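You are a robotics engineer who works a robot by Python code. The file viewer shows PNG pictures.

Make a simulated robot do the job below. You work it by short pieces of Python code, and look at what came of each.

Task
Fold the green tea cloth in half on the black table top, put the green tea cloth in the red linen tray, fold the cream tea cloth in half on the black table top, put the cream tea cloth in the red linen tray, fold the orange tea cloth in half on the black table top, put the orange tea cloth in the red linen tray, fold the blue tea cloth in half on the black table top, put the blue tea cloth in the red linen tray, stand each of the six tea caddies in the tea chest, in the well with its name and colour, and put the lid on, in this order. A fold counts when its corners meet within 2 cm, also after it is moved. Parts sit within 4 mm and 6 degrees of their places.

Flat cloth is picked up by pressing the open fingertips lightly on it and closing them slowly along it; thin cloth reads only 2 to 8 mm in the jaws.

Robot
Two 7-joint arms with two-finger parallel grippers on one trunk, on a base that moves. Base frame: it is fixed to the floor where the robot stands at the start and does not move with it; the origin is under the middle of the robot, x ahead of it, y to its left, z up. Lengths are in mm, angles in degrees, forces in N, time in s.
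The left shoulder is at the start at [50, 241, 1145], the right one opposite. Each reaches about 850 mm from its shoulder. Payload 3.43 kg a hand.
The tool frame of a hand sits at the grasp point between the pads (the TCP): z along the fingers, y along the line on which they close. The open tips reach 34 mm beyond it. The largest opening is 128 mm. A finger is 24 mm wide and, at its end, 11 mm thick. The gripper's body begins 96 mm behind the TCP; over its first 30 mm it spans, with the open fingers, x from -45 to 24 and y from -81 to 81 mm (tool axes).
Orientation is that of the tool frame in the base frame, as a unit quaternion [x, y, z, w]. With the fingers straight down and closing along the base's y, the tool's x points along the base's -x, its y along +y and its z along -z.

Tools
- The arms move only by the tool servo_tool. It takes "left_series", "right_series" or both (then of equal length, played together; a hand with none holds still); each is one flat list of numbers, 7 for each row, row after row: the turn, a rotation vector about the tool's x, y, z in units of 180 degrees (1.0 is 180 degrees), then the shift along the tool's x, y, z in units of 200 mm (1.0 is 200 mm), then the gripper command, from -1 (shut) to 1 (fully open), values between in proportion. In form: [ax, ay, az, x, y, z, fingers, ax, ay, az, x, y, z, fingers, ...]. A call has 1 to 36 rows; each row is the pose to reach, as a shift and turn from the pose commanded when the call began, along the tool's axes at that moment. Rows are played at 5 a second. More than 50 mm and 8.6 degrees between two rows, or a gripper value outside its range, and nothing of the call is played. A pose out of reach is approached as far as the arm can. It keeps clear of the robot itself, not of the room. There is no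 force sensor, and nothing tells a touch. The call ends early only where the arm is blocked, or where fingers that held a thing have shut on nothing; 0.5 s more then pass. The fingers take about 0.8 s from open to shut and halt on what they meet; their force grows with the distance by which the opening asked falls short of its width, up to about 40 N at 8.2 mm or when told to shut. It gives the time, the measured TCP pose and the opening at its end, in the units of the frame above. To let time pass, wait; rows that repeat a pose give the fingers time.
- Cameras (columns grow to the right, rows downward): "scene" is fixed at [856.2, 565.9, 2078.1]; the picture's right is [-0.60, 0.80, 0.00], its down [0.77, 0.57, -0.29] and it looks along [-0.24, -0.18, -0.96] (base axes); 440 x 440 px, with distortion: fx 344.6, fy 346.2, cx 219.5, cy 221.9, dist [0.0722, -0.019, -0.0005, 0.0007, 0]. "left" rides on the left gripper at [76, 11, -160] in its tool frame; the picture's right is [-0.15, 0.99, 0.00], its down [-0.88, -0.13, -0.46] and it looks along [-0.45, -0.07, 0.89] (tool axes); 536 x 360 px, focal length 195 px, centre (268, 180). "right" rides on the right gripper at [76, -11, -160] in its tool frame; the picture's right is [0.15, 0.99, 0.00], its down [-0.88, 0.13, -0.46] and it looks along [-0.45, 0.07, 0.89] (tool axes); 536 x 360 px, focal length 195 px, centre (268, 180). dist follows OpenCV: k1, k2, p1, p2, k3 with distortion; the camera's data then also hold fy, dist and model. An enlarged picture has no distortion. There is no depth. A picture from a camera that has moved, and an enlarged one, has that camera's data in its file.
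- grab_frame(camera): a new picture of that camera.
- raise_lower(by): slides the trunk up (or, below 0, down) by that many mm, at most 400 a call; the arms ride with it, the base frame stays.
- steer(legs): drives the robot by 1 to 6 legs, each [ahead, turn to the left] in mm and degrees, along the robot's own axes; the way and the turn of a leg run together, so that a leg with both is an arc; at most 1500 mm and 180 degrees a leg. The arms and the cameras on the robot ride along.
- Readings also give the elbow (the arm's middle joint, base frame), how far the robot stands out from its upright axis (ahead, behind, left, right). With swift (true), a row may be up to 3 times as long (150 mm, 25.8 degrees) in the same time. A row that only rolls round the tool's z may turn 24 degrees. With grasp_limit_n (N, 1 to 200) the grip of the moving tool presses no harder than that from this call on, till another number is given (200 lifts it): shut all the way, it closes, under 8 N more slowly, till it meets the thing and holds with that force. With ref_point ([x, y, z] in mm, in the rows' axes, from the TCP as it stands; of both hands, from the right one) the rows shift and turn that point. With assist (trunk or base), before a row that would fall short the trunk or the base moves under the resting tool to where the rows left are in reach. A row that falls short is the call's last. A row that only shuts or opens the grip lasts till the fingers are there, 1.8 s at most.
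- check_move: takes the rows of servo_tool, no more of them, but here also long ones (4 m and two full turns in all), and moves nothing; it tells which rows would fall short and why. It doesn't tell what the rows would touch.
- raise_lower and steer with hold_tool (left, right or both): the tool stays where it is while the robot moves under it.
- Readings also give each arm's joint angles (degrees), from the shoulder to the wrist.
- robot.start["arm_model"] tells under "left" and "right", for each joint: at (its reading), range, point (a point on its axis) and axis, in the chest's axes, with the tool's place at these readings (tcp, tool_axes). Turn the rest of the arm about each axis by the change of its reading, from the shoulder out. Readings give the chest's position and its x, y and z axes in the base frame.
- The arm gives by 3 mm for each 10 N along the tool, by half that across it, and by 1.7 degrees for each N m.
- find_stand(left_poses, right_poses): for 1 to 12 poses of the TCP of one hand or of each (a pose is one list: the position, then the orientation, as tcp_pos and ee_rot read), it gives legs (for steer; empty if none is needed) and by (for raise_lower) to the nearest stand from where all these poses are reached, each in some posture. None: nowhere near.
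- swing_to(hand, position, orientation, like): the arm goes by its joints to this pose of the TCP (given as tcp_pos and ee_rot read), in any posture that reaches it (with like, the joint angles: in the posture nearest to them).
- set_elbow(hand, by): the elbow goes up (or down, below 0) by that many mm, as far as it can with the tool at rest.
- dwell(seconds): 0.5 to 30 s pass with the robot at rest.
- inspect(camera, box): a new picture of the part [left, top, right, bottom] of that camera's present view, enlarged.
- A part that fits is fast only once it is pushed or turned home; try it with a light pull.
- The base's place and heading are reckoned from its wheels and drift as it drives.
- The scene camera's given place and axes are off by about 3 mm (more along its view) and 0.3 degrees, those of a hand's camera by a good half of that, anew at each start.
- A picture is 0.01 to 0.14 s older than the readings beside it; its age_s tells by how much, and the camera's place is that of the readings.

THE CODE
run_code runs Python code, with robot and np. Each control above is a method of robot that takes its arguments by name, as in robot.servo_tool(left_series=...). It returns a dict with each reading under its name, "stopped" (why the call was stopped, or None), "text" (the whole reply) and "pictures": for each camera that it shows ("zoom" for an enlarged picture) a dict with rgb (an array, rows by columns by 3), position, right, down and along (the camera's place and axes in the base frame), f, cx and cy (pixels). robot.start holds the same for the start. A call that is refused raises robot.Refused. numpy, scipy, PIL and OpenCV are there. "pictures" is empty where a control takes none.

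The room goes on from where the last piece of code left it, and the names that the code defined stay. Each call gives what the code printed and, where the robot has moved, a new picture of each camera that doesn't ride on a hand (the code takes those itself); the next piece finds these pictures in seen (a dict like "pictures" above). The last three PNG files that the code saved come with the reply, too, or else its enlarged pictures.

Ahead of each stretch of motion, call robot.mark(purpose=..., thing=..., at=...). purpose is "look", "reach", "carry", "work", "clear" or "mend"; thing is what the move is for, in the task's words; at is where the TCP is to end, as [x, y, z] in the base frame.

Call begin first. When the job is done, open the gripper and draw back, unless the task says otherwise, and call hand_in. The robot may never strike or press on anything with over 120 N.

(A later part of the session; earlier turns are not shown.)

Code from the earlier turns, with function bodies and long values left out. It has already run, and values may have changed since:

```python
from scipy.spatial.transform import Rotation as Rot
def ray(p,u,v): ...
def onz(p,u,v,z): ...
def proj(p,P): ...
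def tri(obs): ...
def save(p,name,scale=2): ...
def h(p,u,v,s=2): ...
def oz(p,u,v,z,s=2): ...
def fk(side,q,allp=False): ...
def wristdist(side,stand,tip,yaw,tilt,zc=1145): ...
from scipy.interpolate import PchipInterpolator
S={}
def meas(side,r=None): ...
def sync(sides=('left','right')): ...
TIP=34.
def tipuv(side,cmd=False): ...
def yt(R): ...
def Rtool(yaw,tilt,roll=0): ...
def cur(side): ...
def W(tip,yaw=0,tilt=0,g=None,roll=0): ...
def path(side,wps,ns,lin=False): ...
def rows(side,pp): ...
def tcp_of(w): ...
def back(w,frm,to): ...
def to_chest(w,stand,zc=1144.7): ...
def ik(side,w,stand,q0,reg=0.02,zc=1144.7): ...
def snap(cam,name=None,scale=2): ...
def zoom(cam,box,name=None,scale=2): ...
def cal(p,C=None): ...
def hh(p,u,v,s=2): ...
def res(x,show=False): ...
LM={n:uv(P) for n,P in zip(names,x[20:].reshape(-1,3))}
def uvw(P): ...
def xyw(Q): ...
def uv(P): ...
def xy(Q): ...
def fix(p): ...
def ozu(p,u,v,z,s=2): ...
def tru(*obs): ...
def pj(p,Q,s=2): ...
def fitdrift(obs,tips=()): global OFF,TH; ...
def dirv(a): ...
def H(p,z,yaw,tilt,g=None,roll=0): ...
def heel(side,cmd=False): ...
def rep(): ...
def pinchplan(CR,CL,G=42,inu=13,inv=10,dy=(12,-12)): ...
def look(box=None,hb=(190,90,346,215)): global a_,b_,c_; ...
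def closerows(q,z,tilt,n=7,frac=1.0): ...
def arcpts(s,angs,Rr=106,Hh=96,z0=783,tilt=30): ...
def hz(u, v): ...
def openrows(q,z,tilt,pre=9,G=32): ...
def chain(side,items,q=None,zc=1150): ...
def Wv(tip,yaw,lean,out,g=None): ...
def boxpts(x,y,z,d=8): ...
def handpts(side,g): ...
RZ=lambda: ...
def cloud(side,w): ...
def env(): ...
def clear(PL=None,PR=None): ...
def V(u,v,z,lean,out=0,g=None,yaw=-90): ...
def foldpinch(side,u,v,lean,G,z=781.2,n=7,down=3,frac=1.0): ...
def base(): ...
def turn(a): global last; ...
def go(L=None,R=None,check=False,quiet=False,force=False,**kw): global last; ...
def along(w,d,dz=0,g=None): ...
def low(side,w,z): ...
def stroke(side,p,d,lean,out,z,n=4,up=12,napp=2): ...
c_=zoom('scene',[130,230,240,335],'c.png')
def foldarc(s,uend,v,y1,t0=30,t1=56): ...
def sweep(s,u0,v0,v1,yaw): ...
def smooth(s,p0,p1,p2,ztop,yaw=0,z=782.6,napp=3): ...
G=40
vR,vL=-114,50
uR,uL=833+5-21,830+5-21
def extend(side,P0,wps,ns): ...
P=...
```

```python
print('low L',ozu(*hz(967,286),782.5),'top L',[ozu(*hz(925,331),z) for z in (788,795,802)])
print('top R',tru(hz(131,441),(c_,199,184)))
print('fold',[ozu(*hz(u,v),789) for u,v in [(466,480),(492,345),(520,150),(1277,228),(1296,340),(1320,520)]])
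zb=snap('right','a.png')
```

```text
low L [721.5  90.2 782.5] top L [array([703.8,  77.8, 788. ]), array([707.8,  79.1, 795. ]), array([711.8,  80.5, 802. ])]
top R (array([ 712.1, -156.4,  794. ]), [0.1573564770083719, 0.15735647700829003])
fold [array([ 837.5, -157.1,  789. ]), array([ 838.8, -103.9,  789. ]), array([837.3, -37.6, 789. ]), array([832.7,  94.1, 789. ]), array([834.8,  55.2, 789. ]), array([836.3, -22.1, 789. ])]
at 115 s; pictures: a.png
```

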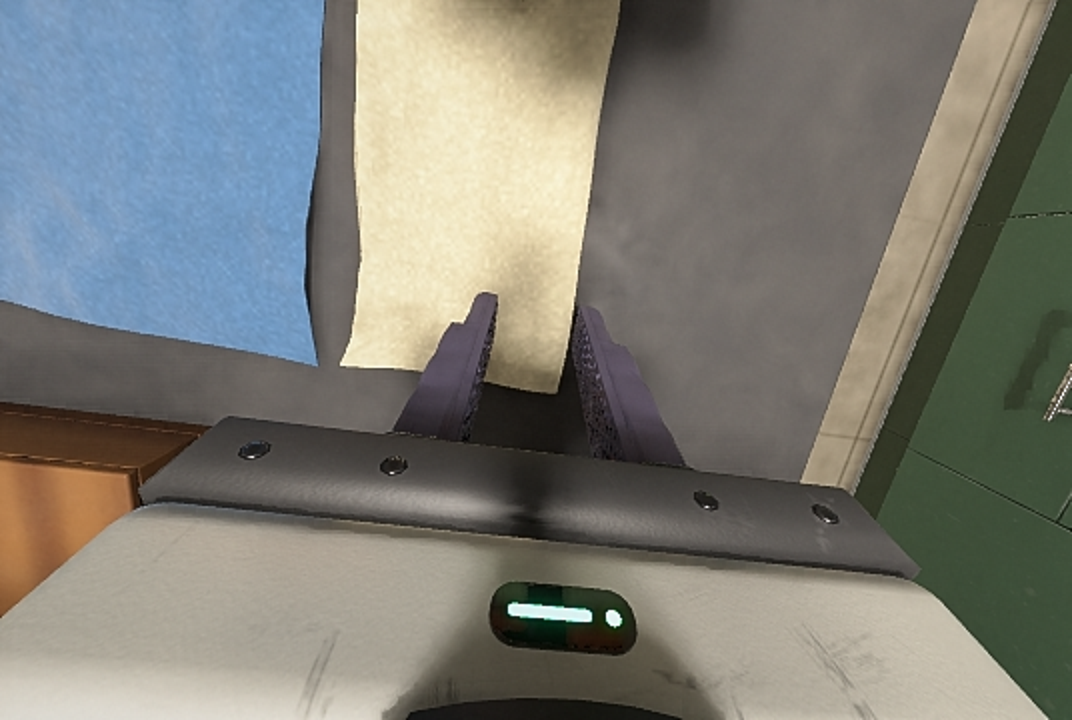

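```python
a=V(820,62,783.0,2,0,G); b=a+[15,4,0,0,0,0,0]
P={'left':np.vstack([path('left',[a+[0,0,10,0,0,0,0],a],[1,2]),[a+(b-a)*k/3 for k in (1,2,3)],b+[0,0,10,0,0,0,0],V(825,vL,803,2,0,G)])}
robot.mark(purpose='work',thing='cream tea cloth',at=tcp_of(b))
go(P['left'],None)
look([140,220,230,300],hb=(130,40,386,215))
```

```text
left heel [824.5  61.2 803.8] cmd [825.   61.5 803.8] ytr [-89.9  -2.2  -0. ] grip 38.4 q [84, -8, -96, 39, 89, -83, -36]
right heel [ 817.3 -102.7  807.4] cmd [ 817.  -102.8  807.8] ytr [-90.  -12.    0.1] grip 41.2 q [85, 30, -98, 63, -78, 74, -66]
base [264.8 132.2] -6.7 chest z 1152.4 t 117.1 stopped None
at 117 s; pictures: scene, rl.png, s.png
```

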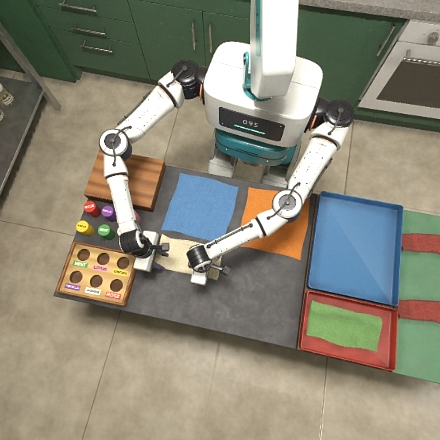

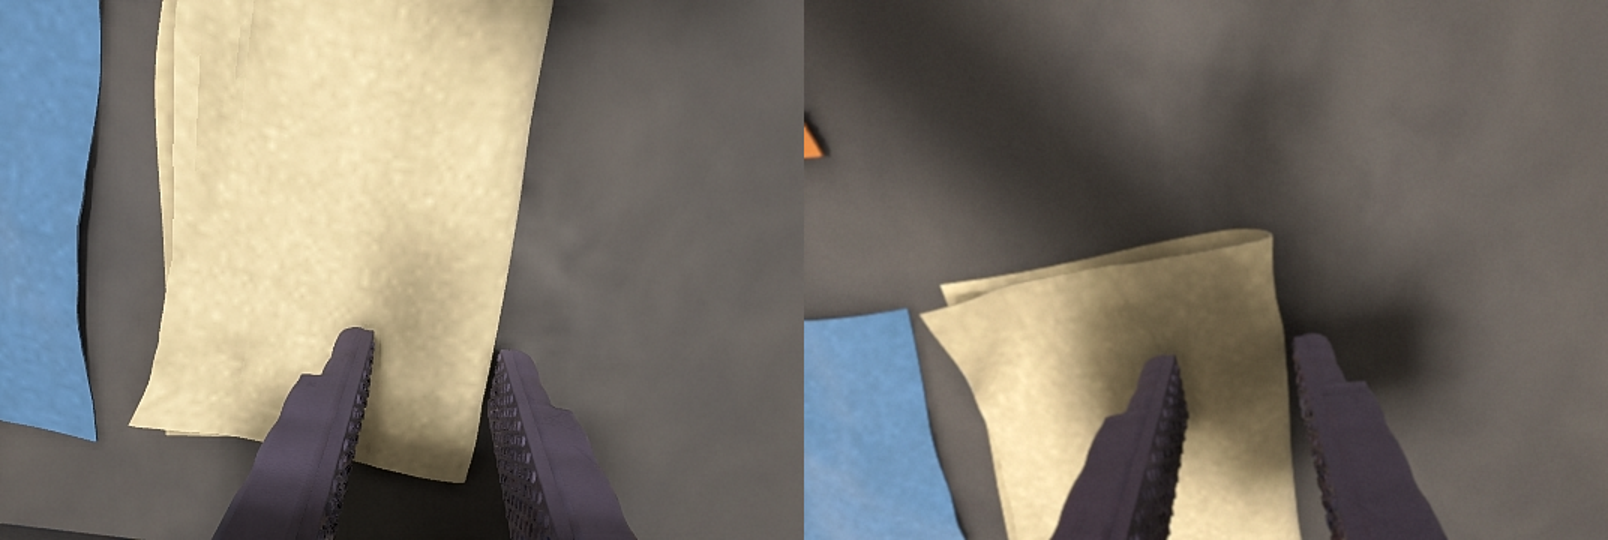

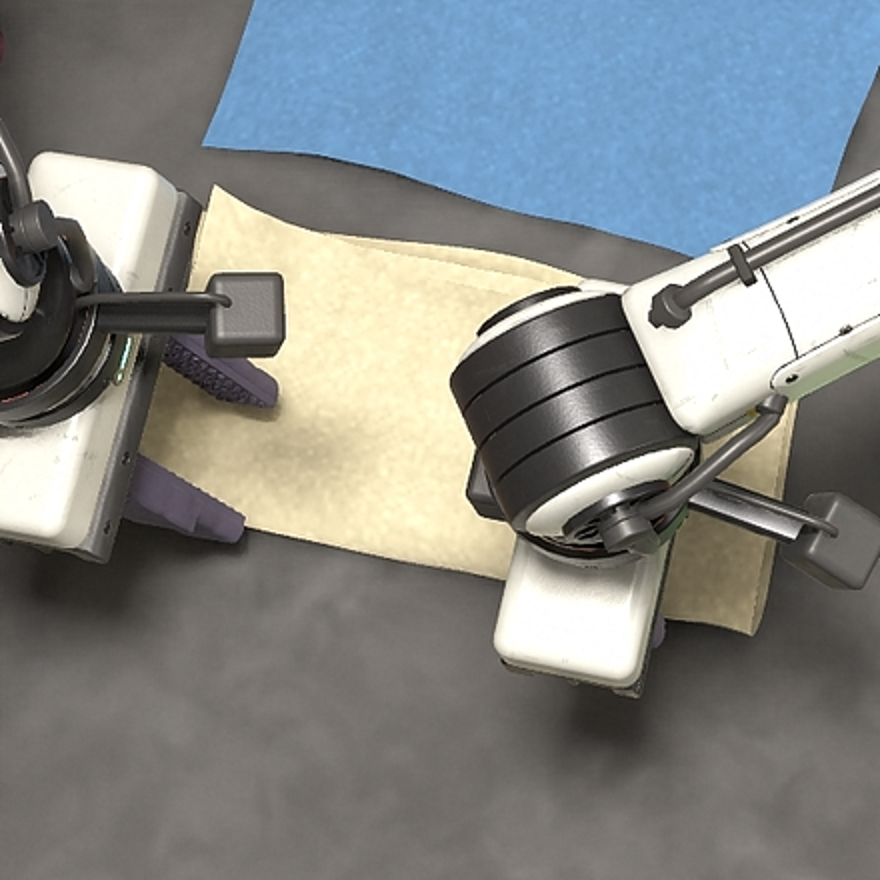

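```python
lo=ozu(*hz(940,285),782.5)
for z in (790,795,800): t=ozu(*hz(919,314),z); print('L',lo,t,np.linalg.norm(t-lo).round(1))
t=tru(hz(129,426),(c_,215,184))[0]; lo=ozu(*hz(166,435),782.5); print('R',lo,t,np.linalg.norm(t-lo).round(1))
print('fold',[ozu(*hz(u,v),789) for u,v in [(466,480),(497,345),(528,150),(1273,232),(1285,340),(1298,520)]])
```

```text
L [723.4  92.2 782.5] [716.4  84.5 790. ] 12.8
L [723.4  92.2 782.5] [719.3  85.4 795. ] 14.8
L [723.4  92.2 782.5] [722.1  86.2 800. ] 18.5
R [ 720.2 -156.1  782.5] [ 710.6 -150.8  792.6] 14.9
fold [array([ 837.5, -156.9,  789. ]), array([ 840.6, -103.5,  789. ]), array([839.8, -37.2, 789. ]), array([842.6,  93.4, 789. ]), array([842.3,  56.1, 789. ]), array([838.9, -20.6, 789. ])]
at 117 s; pictures: none, as the robot has not moved
```

```python
def foldpinch(side,u,v,lean,G,z=781.0,n=6,out=0):
    a=path(side,[V(u,v,797,lean,out,G),V(u,v,z,lean,out,G)],[1,3]); gs=np.r_[np.linspace(G,0,n+1)[1:],0]; gl=np.r_[G,np.maximum(gs[:-1],5)]
    return np.vstack([a,[V(u-(G-l)/2,v,z,lean,out,g) for g,l in zip(gs,gl)]])
P={'right':foldpinch('right',824.5,vR,12,G),'left':foldpinch('left',827,vL,2,G)}
robot.mark(purpose='reach',thing='cream tea cloth',at=tcp_of(P['right'][-1]))
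go(P['left'],P['right'])
look([140,220,230,300],hb=(130,40,386,215))
```

```text
left heel [809.7  59.2 784.4] cmd [809.5  61.5 781.8] ytr [-89.8  -1.8   0.2] grip 2.8 q [83, -6, -99, 44, 90, -80, -32]
right heel [ 808.9 -102.   788.8] cmd [ 807.  -102.8  785.8] ytr [-89.9 -12.1   0.3] grip 3.2 q [83, 31, -98, 65, -79, 72, -65]
base [264.8 132.2] -6.7 chest z 1152.8 t 124.9 stopped None
at 125 s; pictures: scene, rl.png, s.png
```

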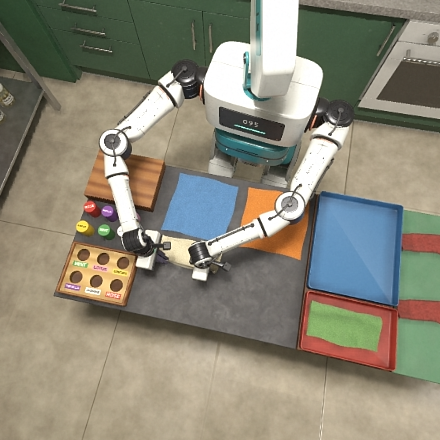

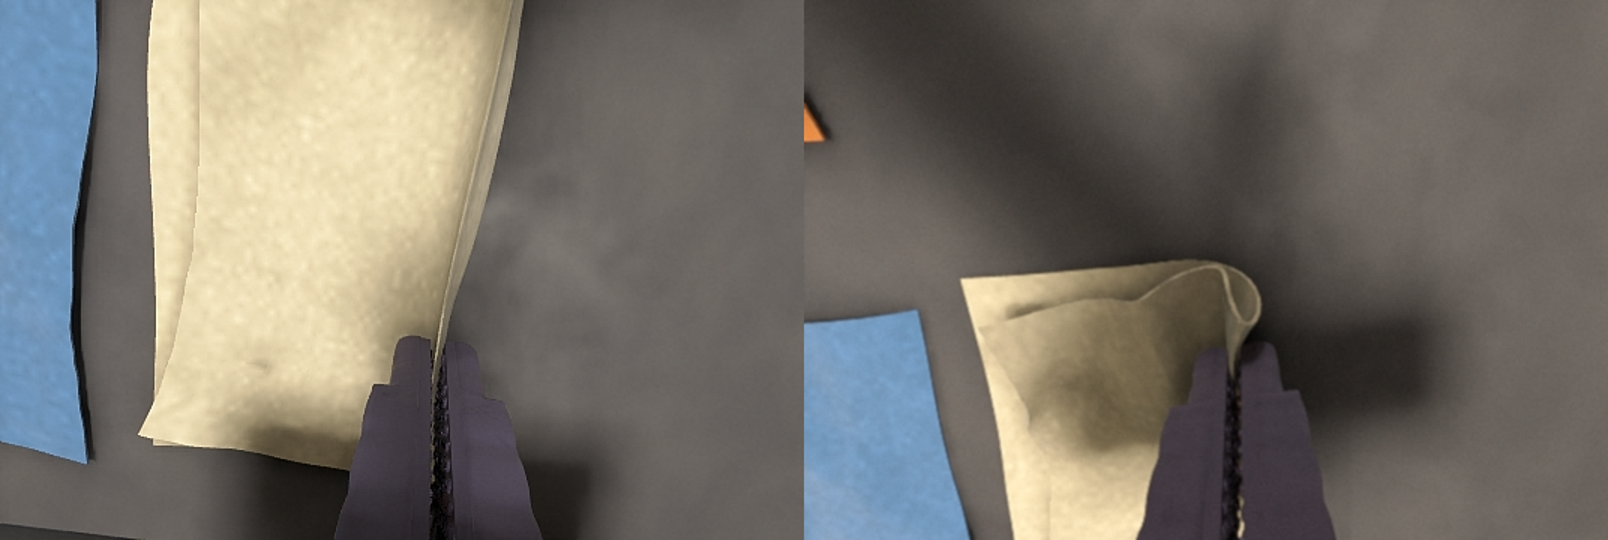

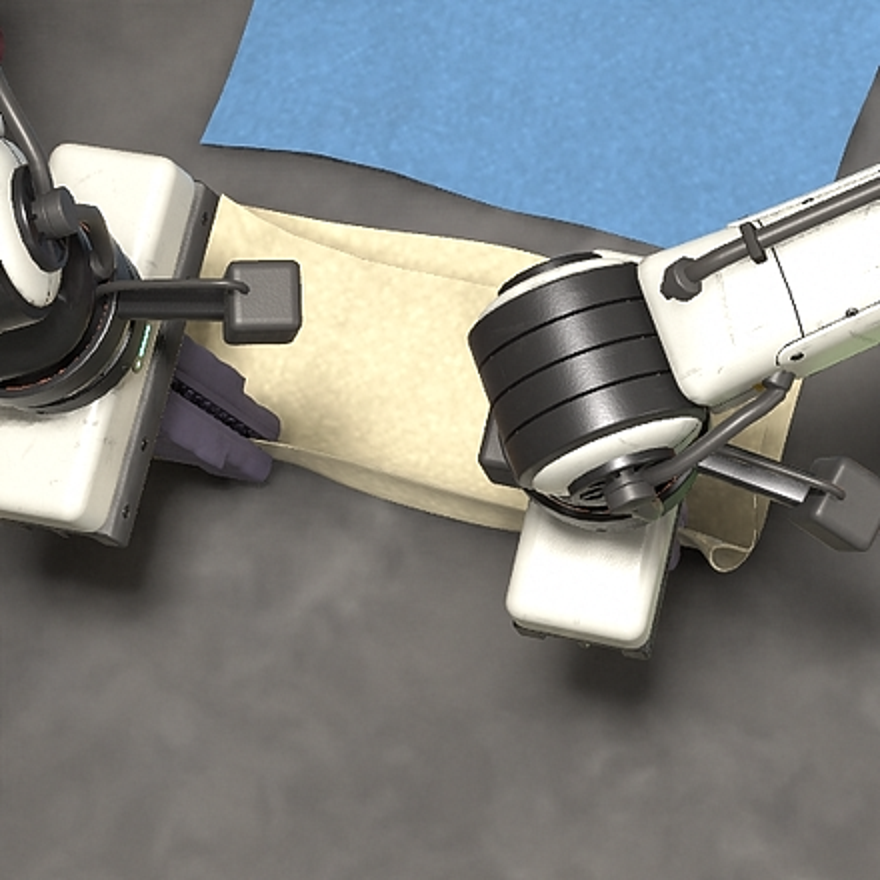

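```python
sync()
stT=np.r_[base()[:2],17.8]
wR=back(V(890,478,950,22,40,0),stT,base()); wL=back(V(895,642,950,7,40,0),stT,base()); print(wR,wL)
P={'right':path('right',[V(802,vR,830,12,0,0),V(815,vR+4,900,13,6,0),wR],[3,3,7]),'left':path('left',[V(803,vL,830,2,0,0),V(818,vL+4,900,2,6,0),wL],[3,3,7])}
clear(P['left'],P['right']); print([round(np.linalg.norm(a[:3]-b[:3])) for a,b in zip(P['left'],P['right'])])
robot.mark(purpose='carry',thing='cream tea cloth',at=tcp_of(V(890,478,950,22,40,0)))
go(P['left'],P['right'])
turn(24.5)
pl5=snap('left','a.png'); pr5=snap('right','b.png'); c_=zoom('scene',[290,270,410,380],'c.png')
```

```text
[977.1 188.1 954.3 -99.9 -16.7  42.1   0. ] [1049.5  335.3  951.4 -109.9   -5.4   40.2    0. ]
min hand-hand, left-room, right-room, lowest z: [ 55.9 142.7  75.1 796.6] rows [ 0 12  0  0]
[162, 163, 164, 164, 164, 164, 164, 163, 162, 161, 160, 161, 164]
left 13 rows, max step [82.6  8.5]
right 13 rows, max step [77.4  8.3]
Traceback (most recent call last):
  File "code94", line 8, in <module>
    go(P['left'],P['right'])
    ~~^^^^^^^^^^^^^^^^^^^^^^
  File "code60", line 12, in go
    last=robot.servo_tool(**a,**kw)
Refused: row 10 steps farther than a row can; nothing moved
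at 125 s; pictures: scene
```

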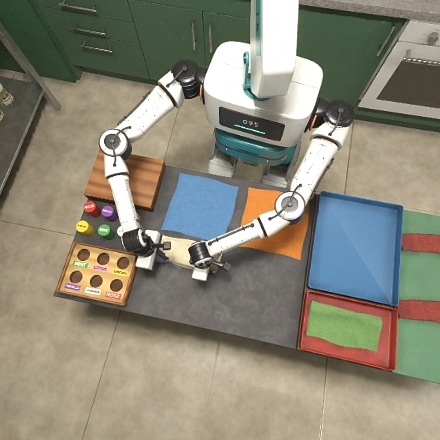

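```python
def flow(wps,vmax=42,amax=7.8,ease=2):
    """wps: {side:[waypoints]} (same count); smooth path, evenly timed for both hands, eased at the ends"""
    K={}
    for s,ws in wps.items():
        k=[cur(s)]
        for w in ws:
            w=np.array(w,float).copy(); w[np.isnan(w)]=k[-1][np.isnan(w)]; k.append(w)
        K[s]=np.array(k)
    def cost(D):
        c=0
        for s,d in D.items():
            Rs=Rot.from_euler('ZYX',np.c_[d[:,3],-d[:,4],d[:,5]],degrees=True); Pt=d[:,:3]+Rs.apply([0,0,TIP])
            c=np.maximum(c,np.maximum(np.linalg.norm(np.diff(Pt,axis=0),axis=1)/vmax,np.degrees((Rs[:-1].inv()*Rs[1:]).magnitude())/amax))
        return c
    t=np.r_[0,np.cumsum(np.maximum(cost(K),.3))]; tt=np.linspace(0,t[-1],400)
    F={s:PchipInterpolator(t,K[s]) for s in K}
    sarc=np.r_[0,np.cumsum(cost({s:F[s](tt) for s in F})+1e-9)]
    n=1
    while True:
        wgt=np.array([min(1,(i+1)/(ease+.5),(n-i)/(ease+.5)) if ease else 1 for i in range(n)])
        if wgt.sum()>=sarc[-1]: break
        n+=1
    ts=np.interp(np.cumsum(wgt)/wgt.sum()*sarc[-1],sarc,tt)
    return {s:F[s](ts) for s in F}
P=flow({'right':[V(802,vR,830,12,0,0),V(815,vR+4,900,13,6,0),wR],'left':[V(803,vL,830,2,0,0),V(818,vL+4,900,2,6,0),wL]},vmax=38)
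clear(P['left'],P['right']); print([round(np.linalg.norm(a[:3]-b[:3])) for a,b in zip(P['left'],P['right'])])
go(P['left'],P['right'])
turn(24.5)
pl5=snap('left','a.png'); pr5=snap('right','b.png'); c_=zoom('scene',[290,270,410,380],'c.png')
```

```text
min hand-hand, left-room, right-room, lowest z: [ 56.  142.7  75.3 797.8] rows [ 0 14  0  0]
[162, 164, 165, 164, 163, 163, 162, 161, 161, 161, 161, 162, 163, 164, 164]
left heel [1054.2  345.3  950.1] cmd [1053.4  346.1  952.5] ytr [-110.7   -5.4   39.6] grip 2.8 q [94, 38, -96, 62, 81, -50, -77]
right heel [978.5 199.2 953.7] cmd [979.  198.9 957.6] ytr [-99.9 -16.8  41.9] grip 2.4 q [94, -13, -101, 47, -115, 55, -8]
base [264.8 132.1] -6.7 chest z 1151.3 t 128.5 stopped None
left heel [890.5 658.4 950. ] cmd [890.5 658.4 950. ] ytr [-85.8  -5.4  39.8] grip 2.8 q [94, 38, -96, 62, 80, -50, -77]
right heel [882.8 494.  953.5] cmd [882.8 494.  953.5] ytr [-75.1 -16.8  42. ] grip 2.4 q [94, -13, -101, 47, -116, 55, -8]
base [260.7 129.6] 18.5 chest z 1151.3 t 130.5 stopped None
at 131 s; pictures: scene, a.png, b.png, c.png
```

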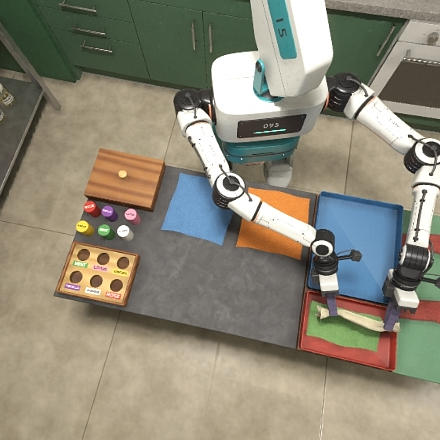

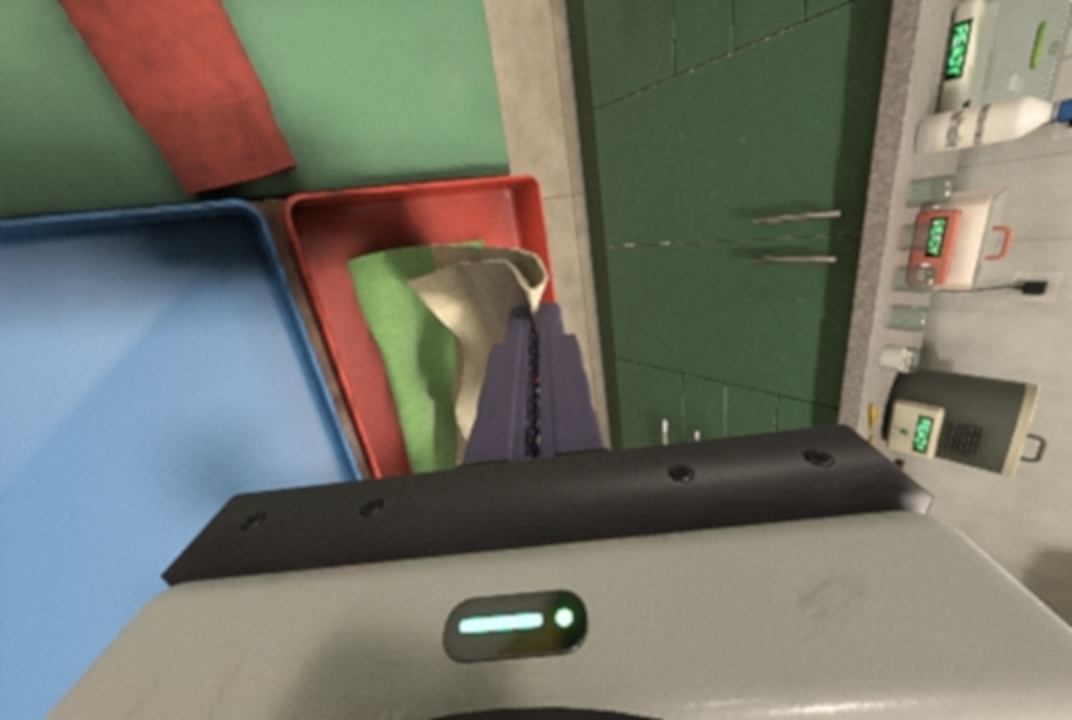

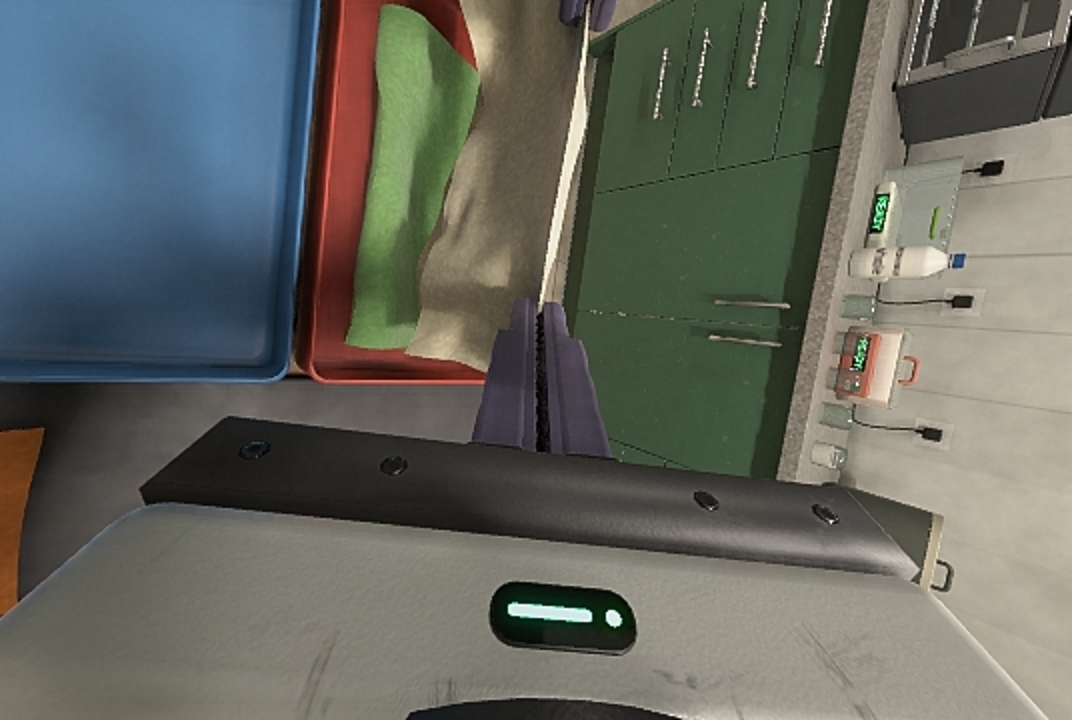

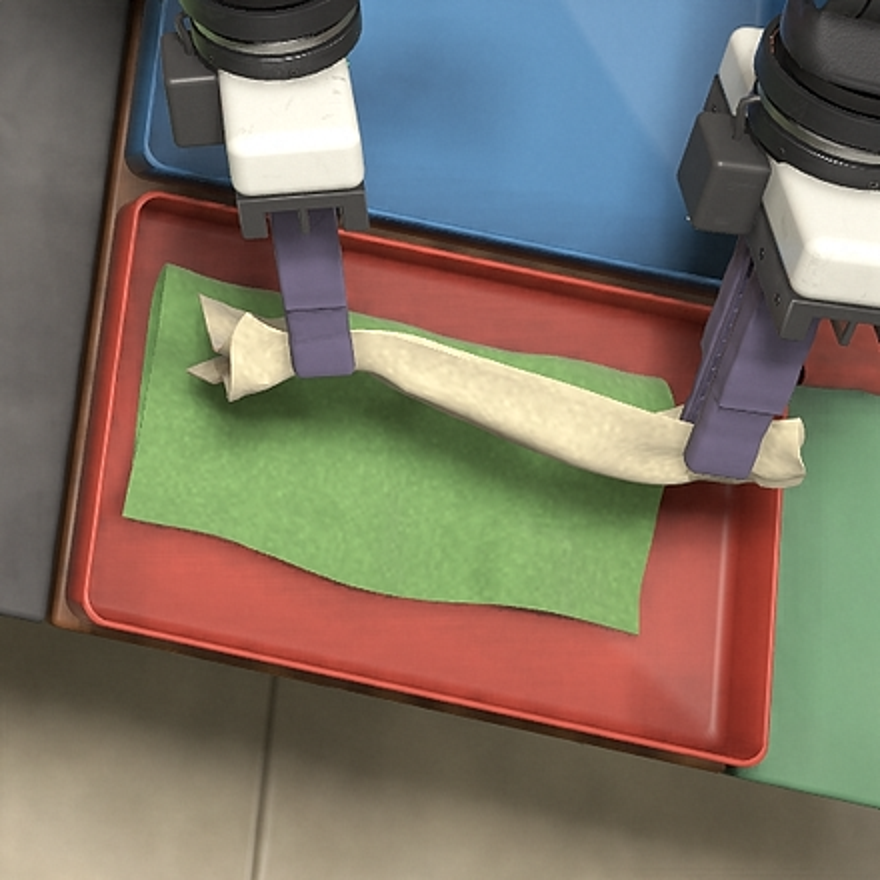

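```python
fitdrift([(pl5,533,179,LM['tFL']),(pl5,288,200,LM['tNL']),(pr5,306,375,LM['tNR']),(pr5,45,428,LM['oBR']-[0,0,1.5])],
         [(c_,323,375,'right',[0,12,33]),(c_,720,476,'left',[0,12,33])])
rep(); print('tips',tipuv('right'),tipuv('left'))
zl=zoom('left',[190,100,300,190],'a.png')
print('near R',tru((c_,199,294),(pr5,405,352)),'far R',[ozu(c_,186,372,z) for z in (835,850)])
print('near L',[ozu(pl5,408,282,z) for z in (845,860,875)],'scene',[ozu(c_,684,404,z) for z in (845,860,875)])
```

```text
drift [3.16, -4.19, 0.16] 
 [[ 1.3  0.2  1.1]
 [-1.5  0.1 -0.2]
 [ 3.2 -1.7  1.1]
 [-1.9  1.  -0. ]
 [ 1.   0.3 -0. ]
 [ 0.1 -0.7 -0.3]]
left heel [895.2 652.5 950. ] cmd [895.2 652.5 950. ] ytr [-85.9  -5.4  39.8] grip 2.8 q [94, 38, -96, 62, 80, -50, -77]
right heel [887.  488.1 953.5] cmd [887.  488.1 953.5] ytr [-75.3 -16.8  42. ] grip 2.4 q [94, -13, -101, 47, -116, 55, -8]
base [263.9 125.5] 18.4 chest z 1151.3 t 130.5 stopped None
tips [889.8 477.4 950.2] [896.  641.1 948.9]
near R (array([862.8, 446.7, 859.7]), [0.5275477456285517, 0.5275477456284872]) far R [array([895.9, 450.6, 835. ]), array([897.3, 446.9, 850. ])]
near L [array([870.7, 665.7, 845. ]), array([865.4, 667.3, 860. ]), array([860.1, 669. , 875. ])] scene [array([864.9, 672.8, 845. ]), array([866.7, 666.5, 860. ]), array([868.6, 660.1, 875. ])]
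at 132 s; pictures: a.png
```

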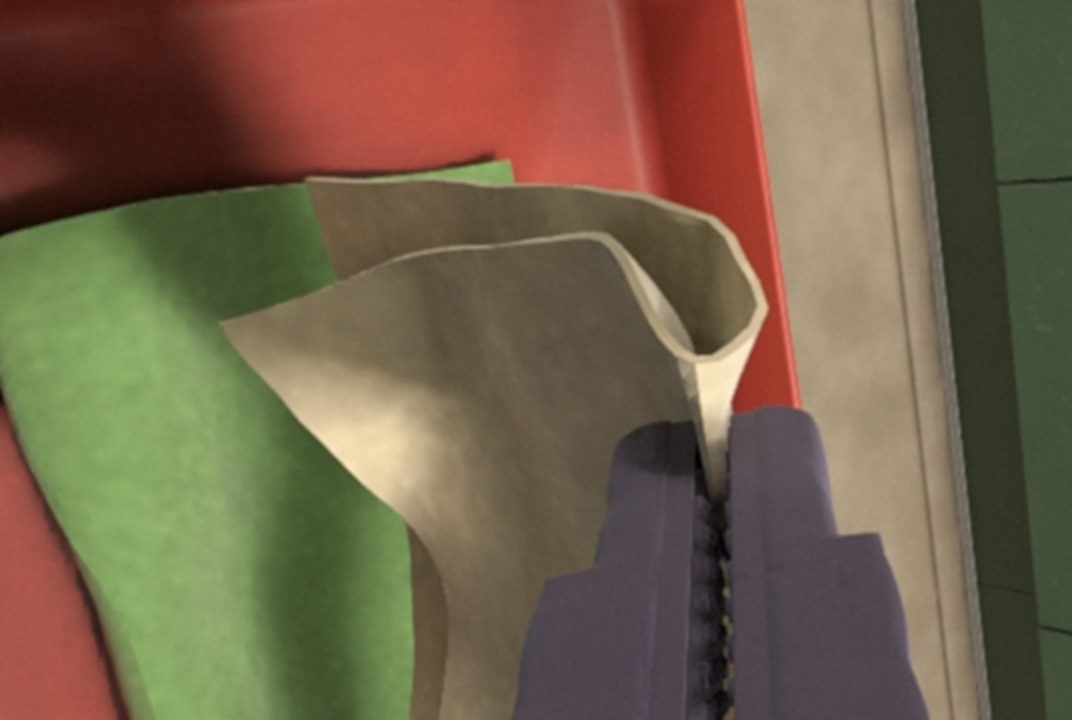

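```python
P=flow({'right':[V(950,481,932,32,52,0),V(980,481,900,36,58,0),V(978,481,863,36,58,0),V(950,483,857,33,54,0),V(922,484,852,29,50,0)],
        'left':[V(960,645,935,9,52,0),V(992,645,905,11,58,0),V(988,645,864,10,58,0),V(956,647,859,7,54,0),V(924,648,854,5,50,0)]},vmax=20)
clear(P['left'],P['right'])
robot.mark(purpose='carry',thing='cream tea cloth',at=tcp_of(P['right'][-1]))
go(P['left'],P['right'])
zr=zoom('right',[170,0,340,200],'a.png'); zl=zoom('left',[200,90,340,200],'b.png'); c_=zoom('scene',[295,280,405,380],'c.png')
```

```text
min hand-hand, left-room, right-room, lowest z: [ 76.6  42.1  45.1 844.6] rows [ 0  8 12 12]
left heel [923.5 659.6 855.8] cmd [923.2 659.5 855.6] ytr [-86.5  -3.4  50.2] grip 2.8 q [80, 37, -96, 56, 76, -26, -77]
right heel [916.5 495.8 861.8] cmd [917.7 494.1 861.2] ytr [-66.9 -18.3  53.8] grip 2.4 q [80, -12, -107, 43, -141, 38, 5]
base [263.8 125.4] 18.4 chest z 1151.3 t 134.7 stopped None
at 135 s; pictures: scene, a.png, b.png, c.png
```

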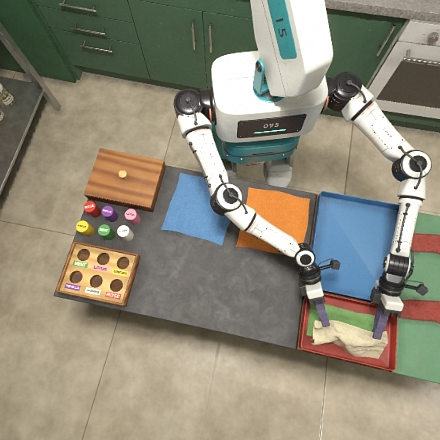

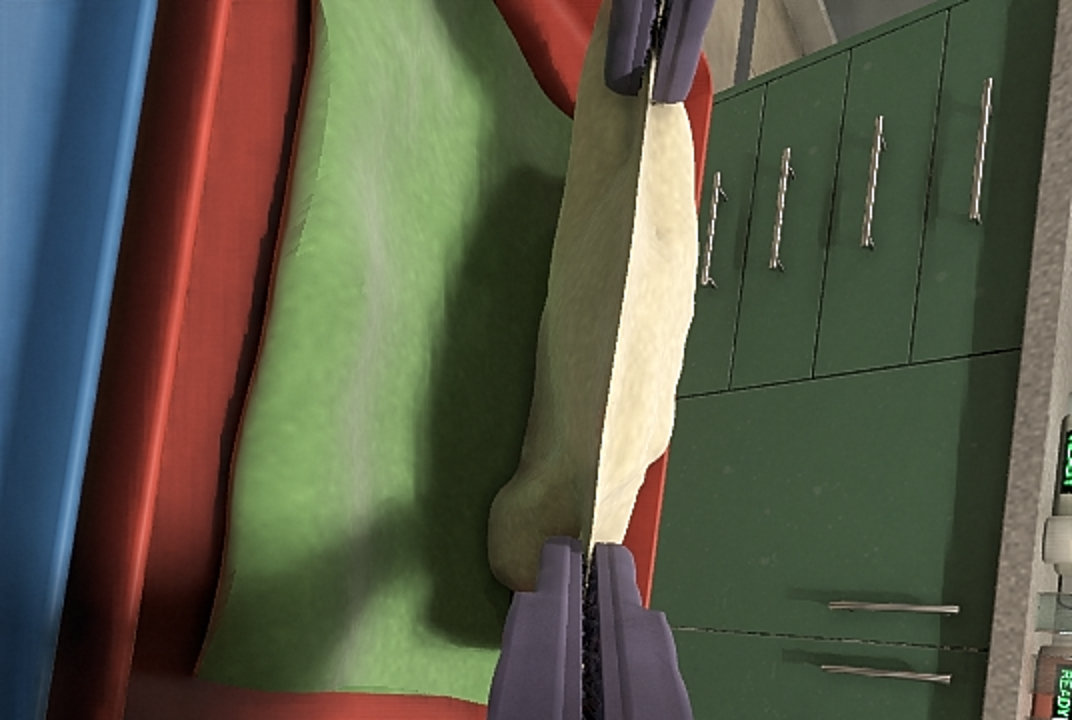

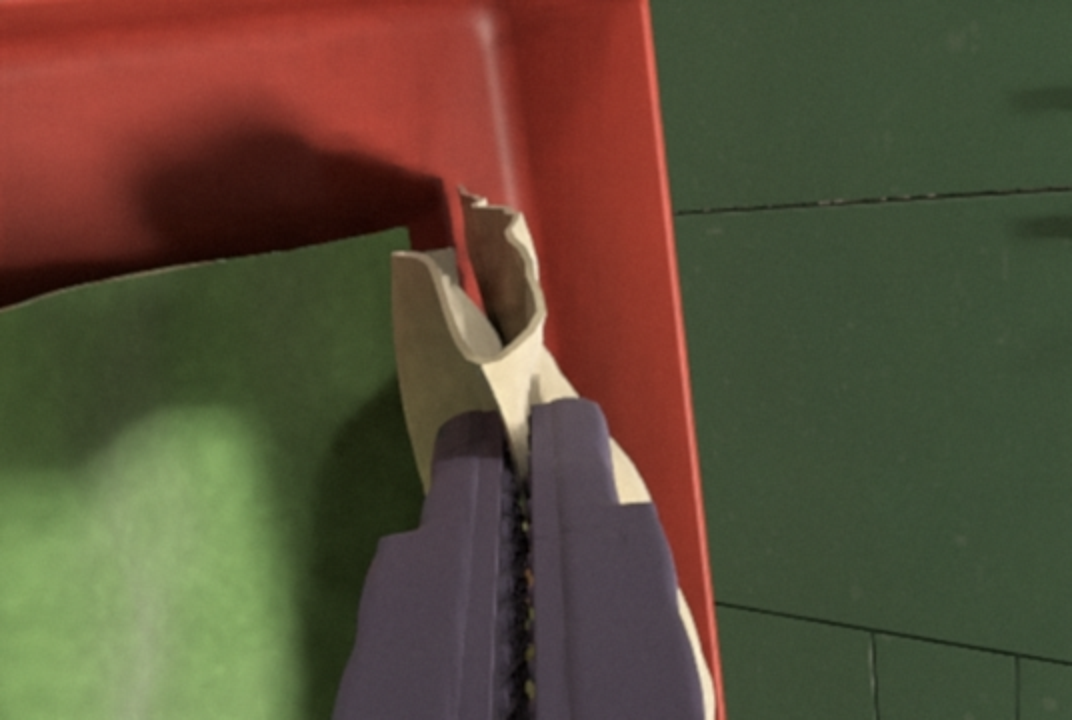

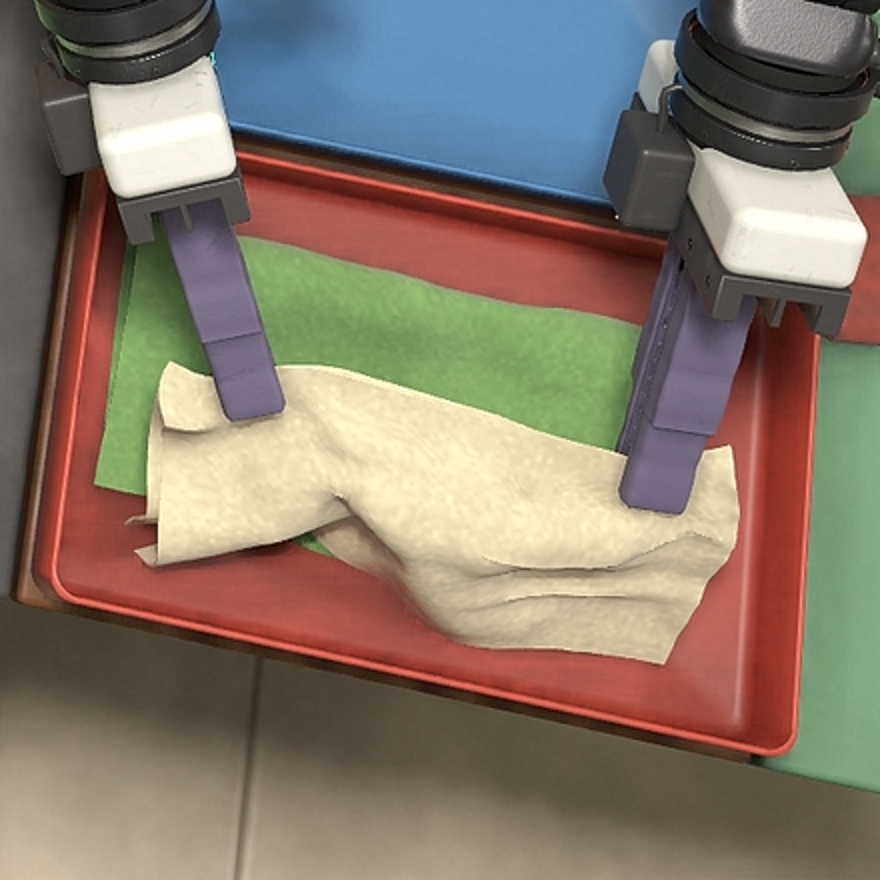

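```python
print('R near/far',ozu(c_,125,524,788),ozu(c_,133,551,788),'L far',ozu(c_,665,663,788),'L near',ozu(zl,457,249,787))
P=flow({'right':[V(900,484,841,27,47,0),V(884,484,813,27,43,0)],'left':[V(900,649,843,4,46,0),V(883,650,814,4,41,0)]},vmax=14)
clear(P['left'],P['right'])
go(P['left'],P['right'])
zr=zoom('right',[170,0,340,200],'a.png'); zl=zoom('left',[200,90,340,200],'b.png'); c_=zoom('scene',[295,280,405,380],'c.png')
```

```text
R near/far [977.2 455.9 788. ] [987.5 460.7 788. ] L far [986.5 688.2 788. ] L near [984.9 673.4 787. ]
min hand-hand, left-room, right-room, lowest z: [101.8  25.6  24.8 806.1] rows [2 5 5 5]
left heel [882.2 660.7 815.4] cmd [882.5 661.5 815.4] ytr [-87.5  -2.8  41.1] grip 2.8 q [79, 39, -96, 58, 81, -34, -82]
right heel [879.8 496.3 823.5] cmd [880.4 494.2 822. ] ytr [-70.4 -19.6  46.8] grip 2.4 q [78, -13, -106, 45, -137, 41, 4]
base [263.9 125.3] 18.4 chest z 1151.3 t 136.5 stopped None
at 137 s; pictures: scene, a.png, b.png, c.png
```

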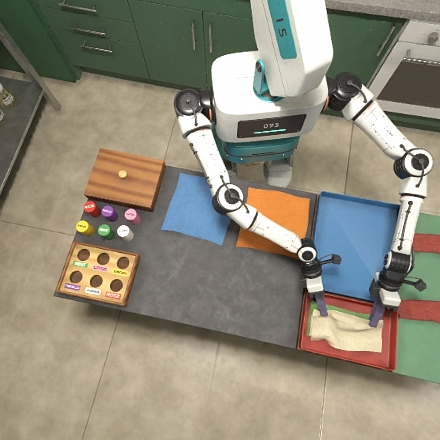

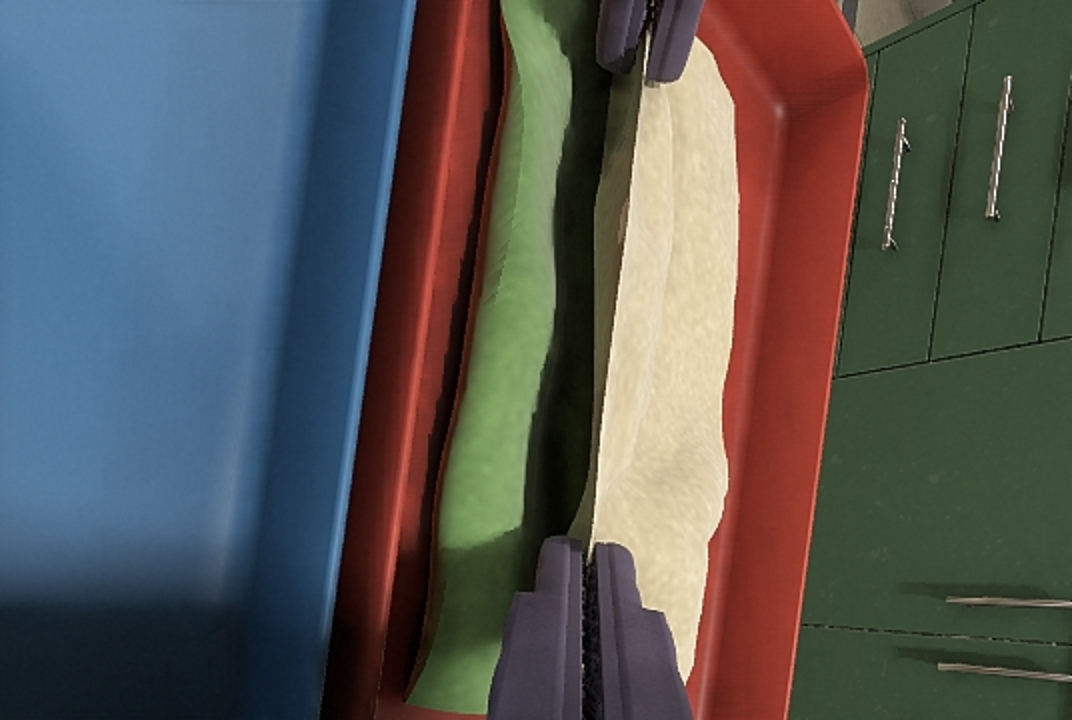

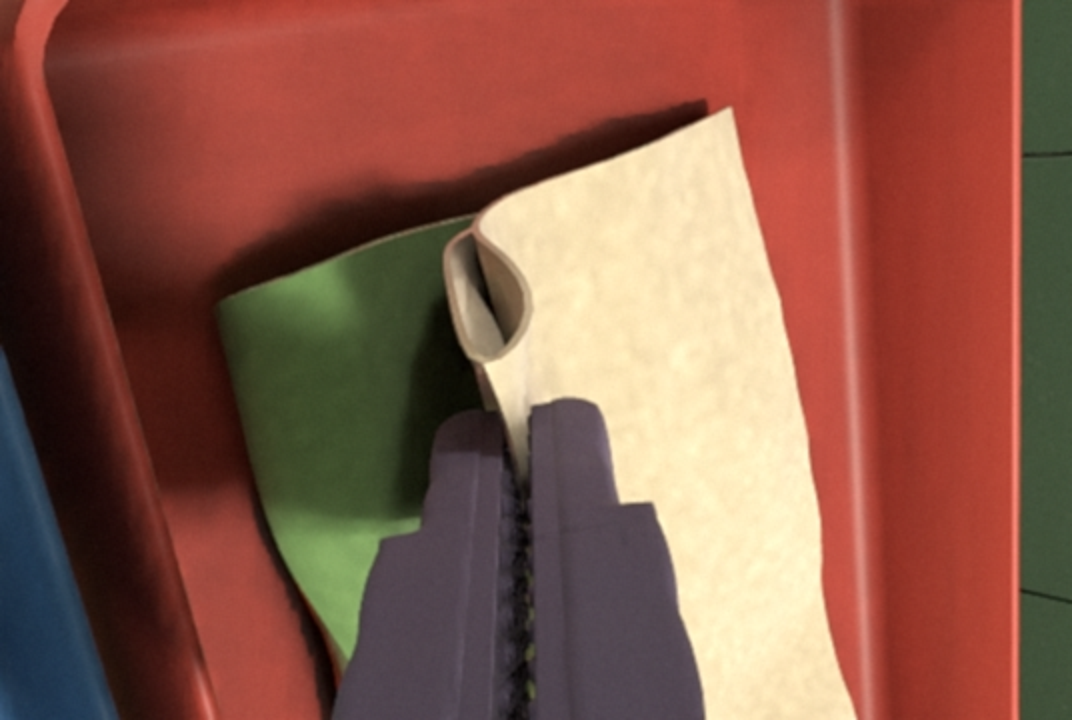

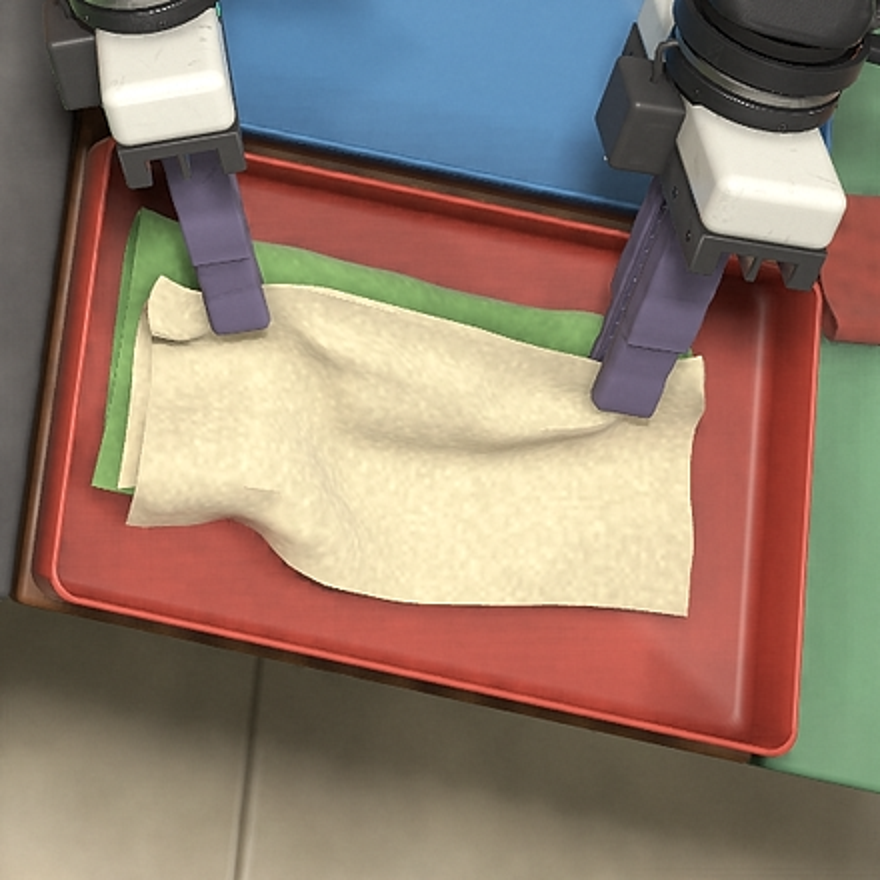

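```python
def letgo():
    P={s:path(s,[along(cur(s),0,1,17),along(cur(s),-14,2,17),along(cur(s),-38,6,17),along(cur(s),-42,20,17)],[1,2,2,1]) for s in S}
    clear(P['left'],P['right']); return P
P=letgo()
robot.mark(purpose='clear',thing='cream tea cloth',at=tcp_of(P['right'][-1]))
go(P['left'],P['right'])
zr=zoom('right',[190,0,400,220],'a.png'); zl=zoom('left',[210,80,380,210],'b.png'); c_=zoom('scene',[295,280,405,380],'c.png')
```

```text
min hand-hand, left-room, right-room, lowest z: [102.9  17.7  19.  801.3] rows [0 0 0 0]
left heel [854.2 658.6 867.2] cmd [855.  658.5 867. ] ytr [-87.4  -3.   41.2] grip 16.8 q [86, 47, -98, 72, 77, -38, -74]
right heel [854.5 474.3 869.5] cmd [854.9 475.2 869.4] ytr [-70.7 -19.2  46.3] grip 17.2 q [86, -5, -106, 64, -137, 51, 12]
base [263.8 125.4] 18.4 chest z 1151.2 t 138.2 stopped None
at 138 s; pictures: scene, a.png, b.png, c.png
```

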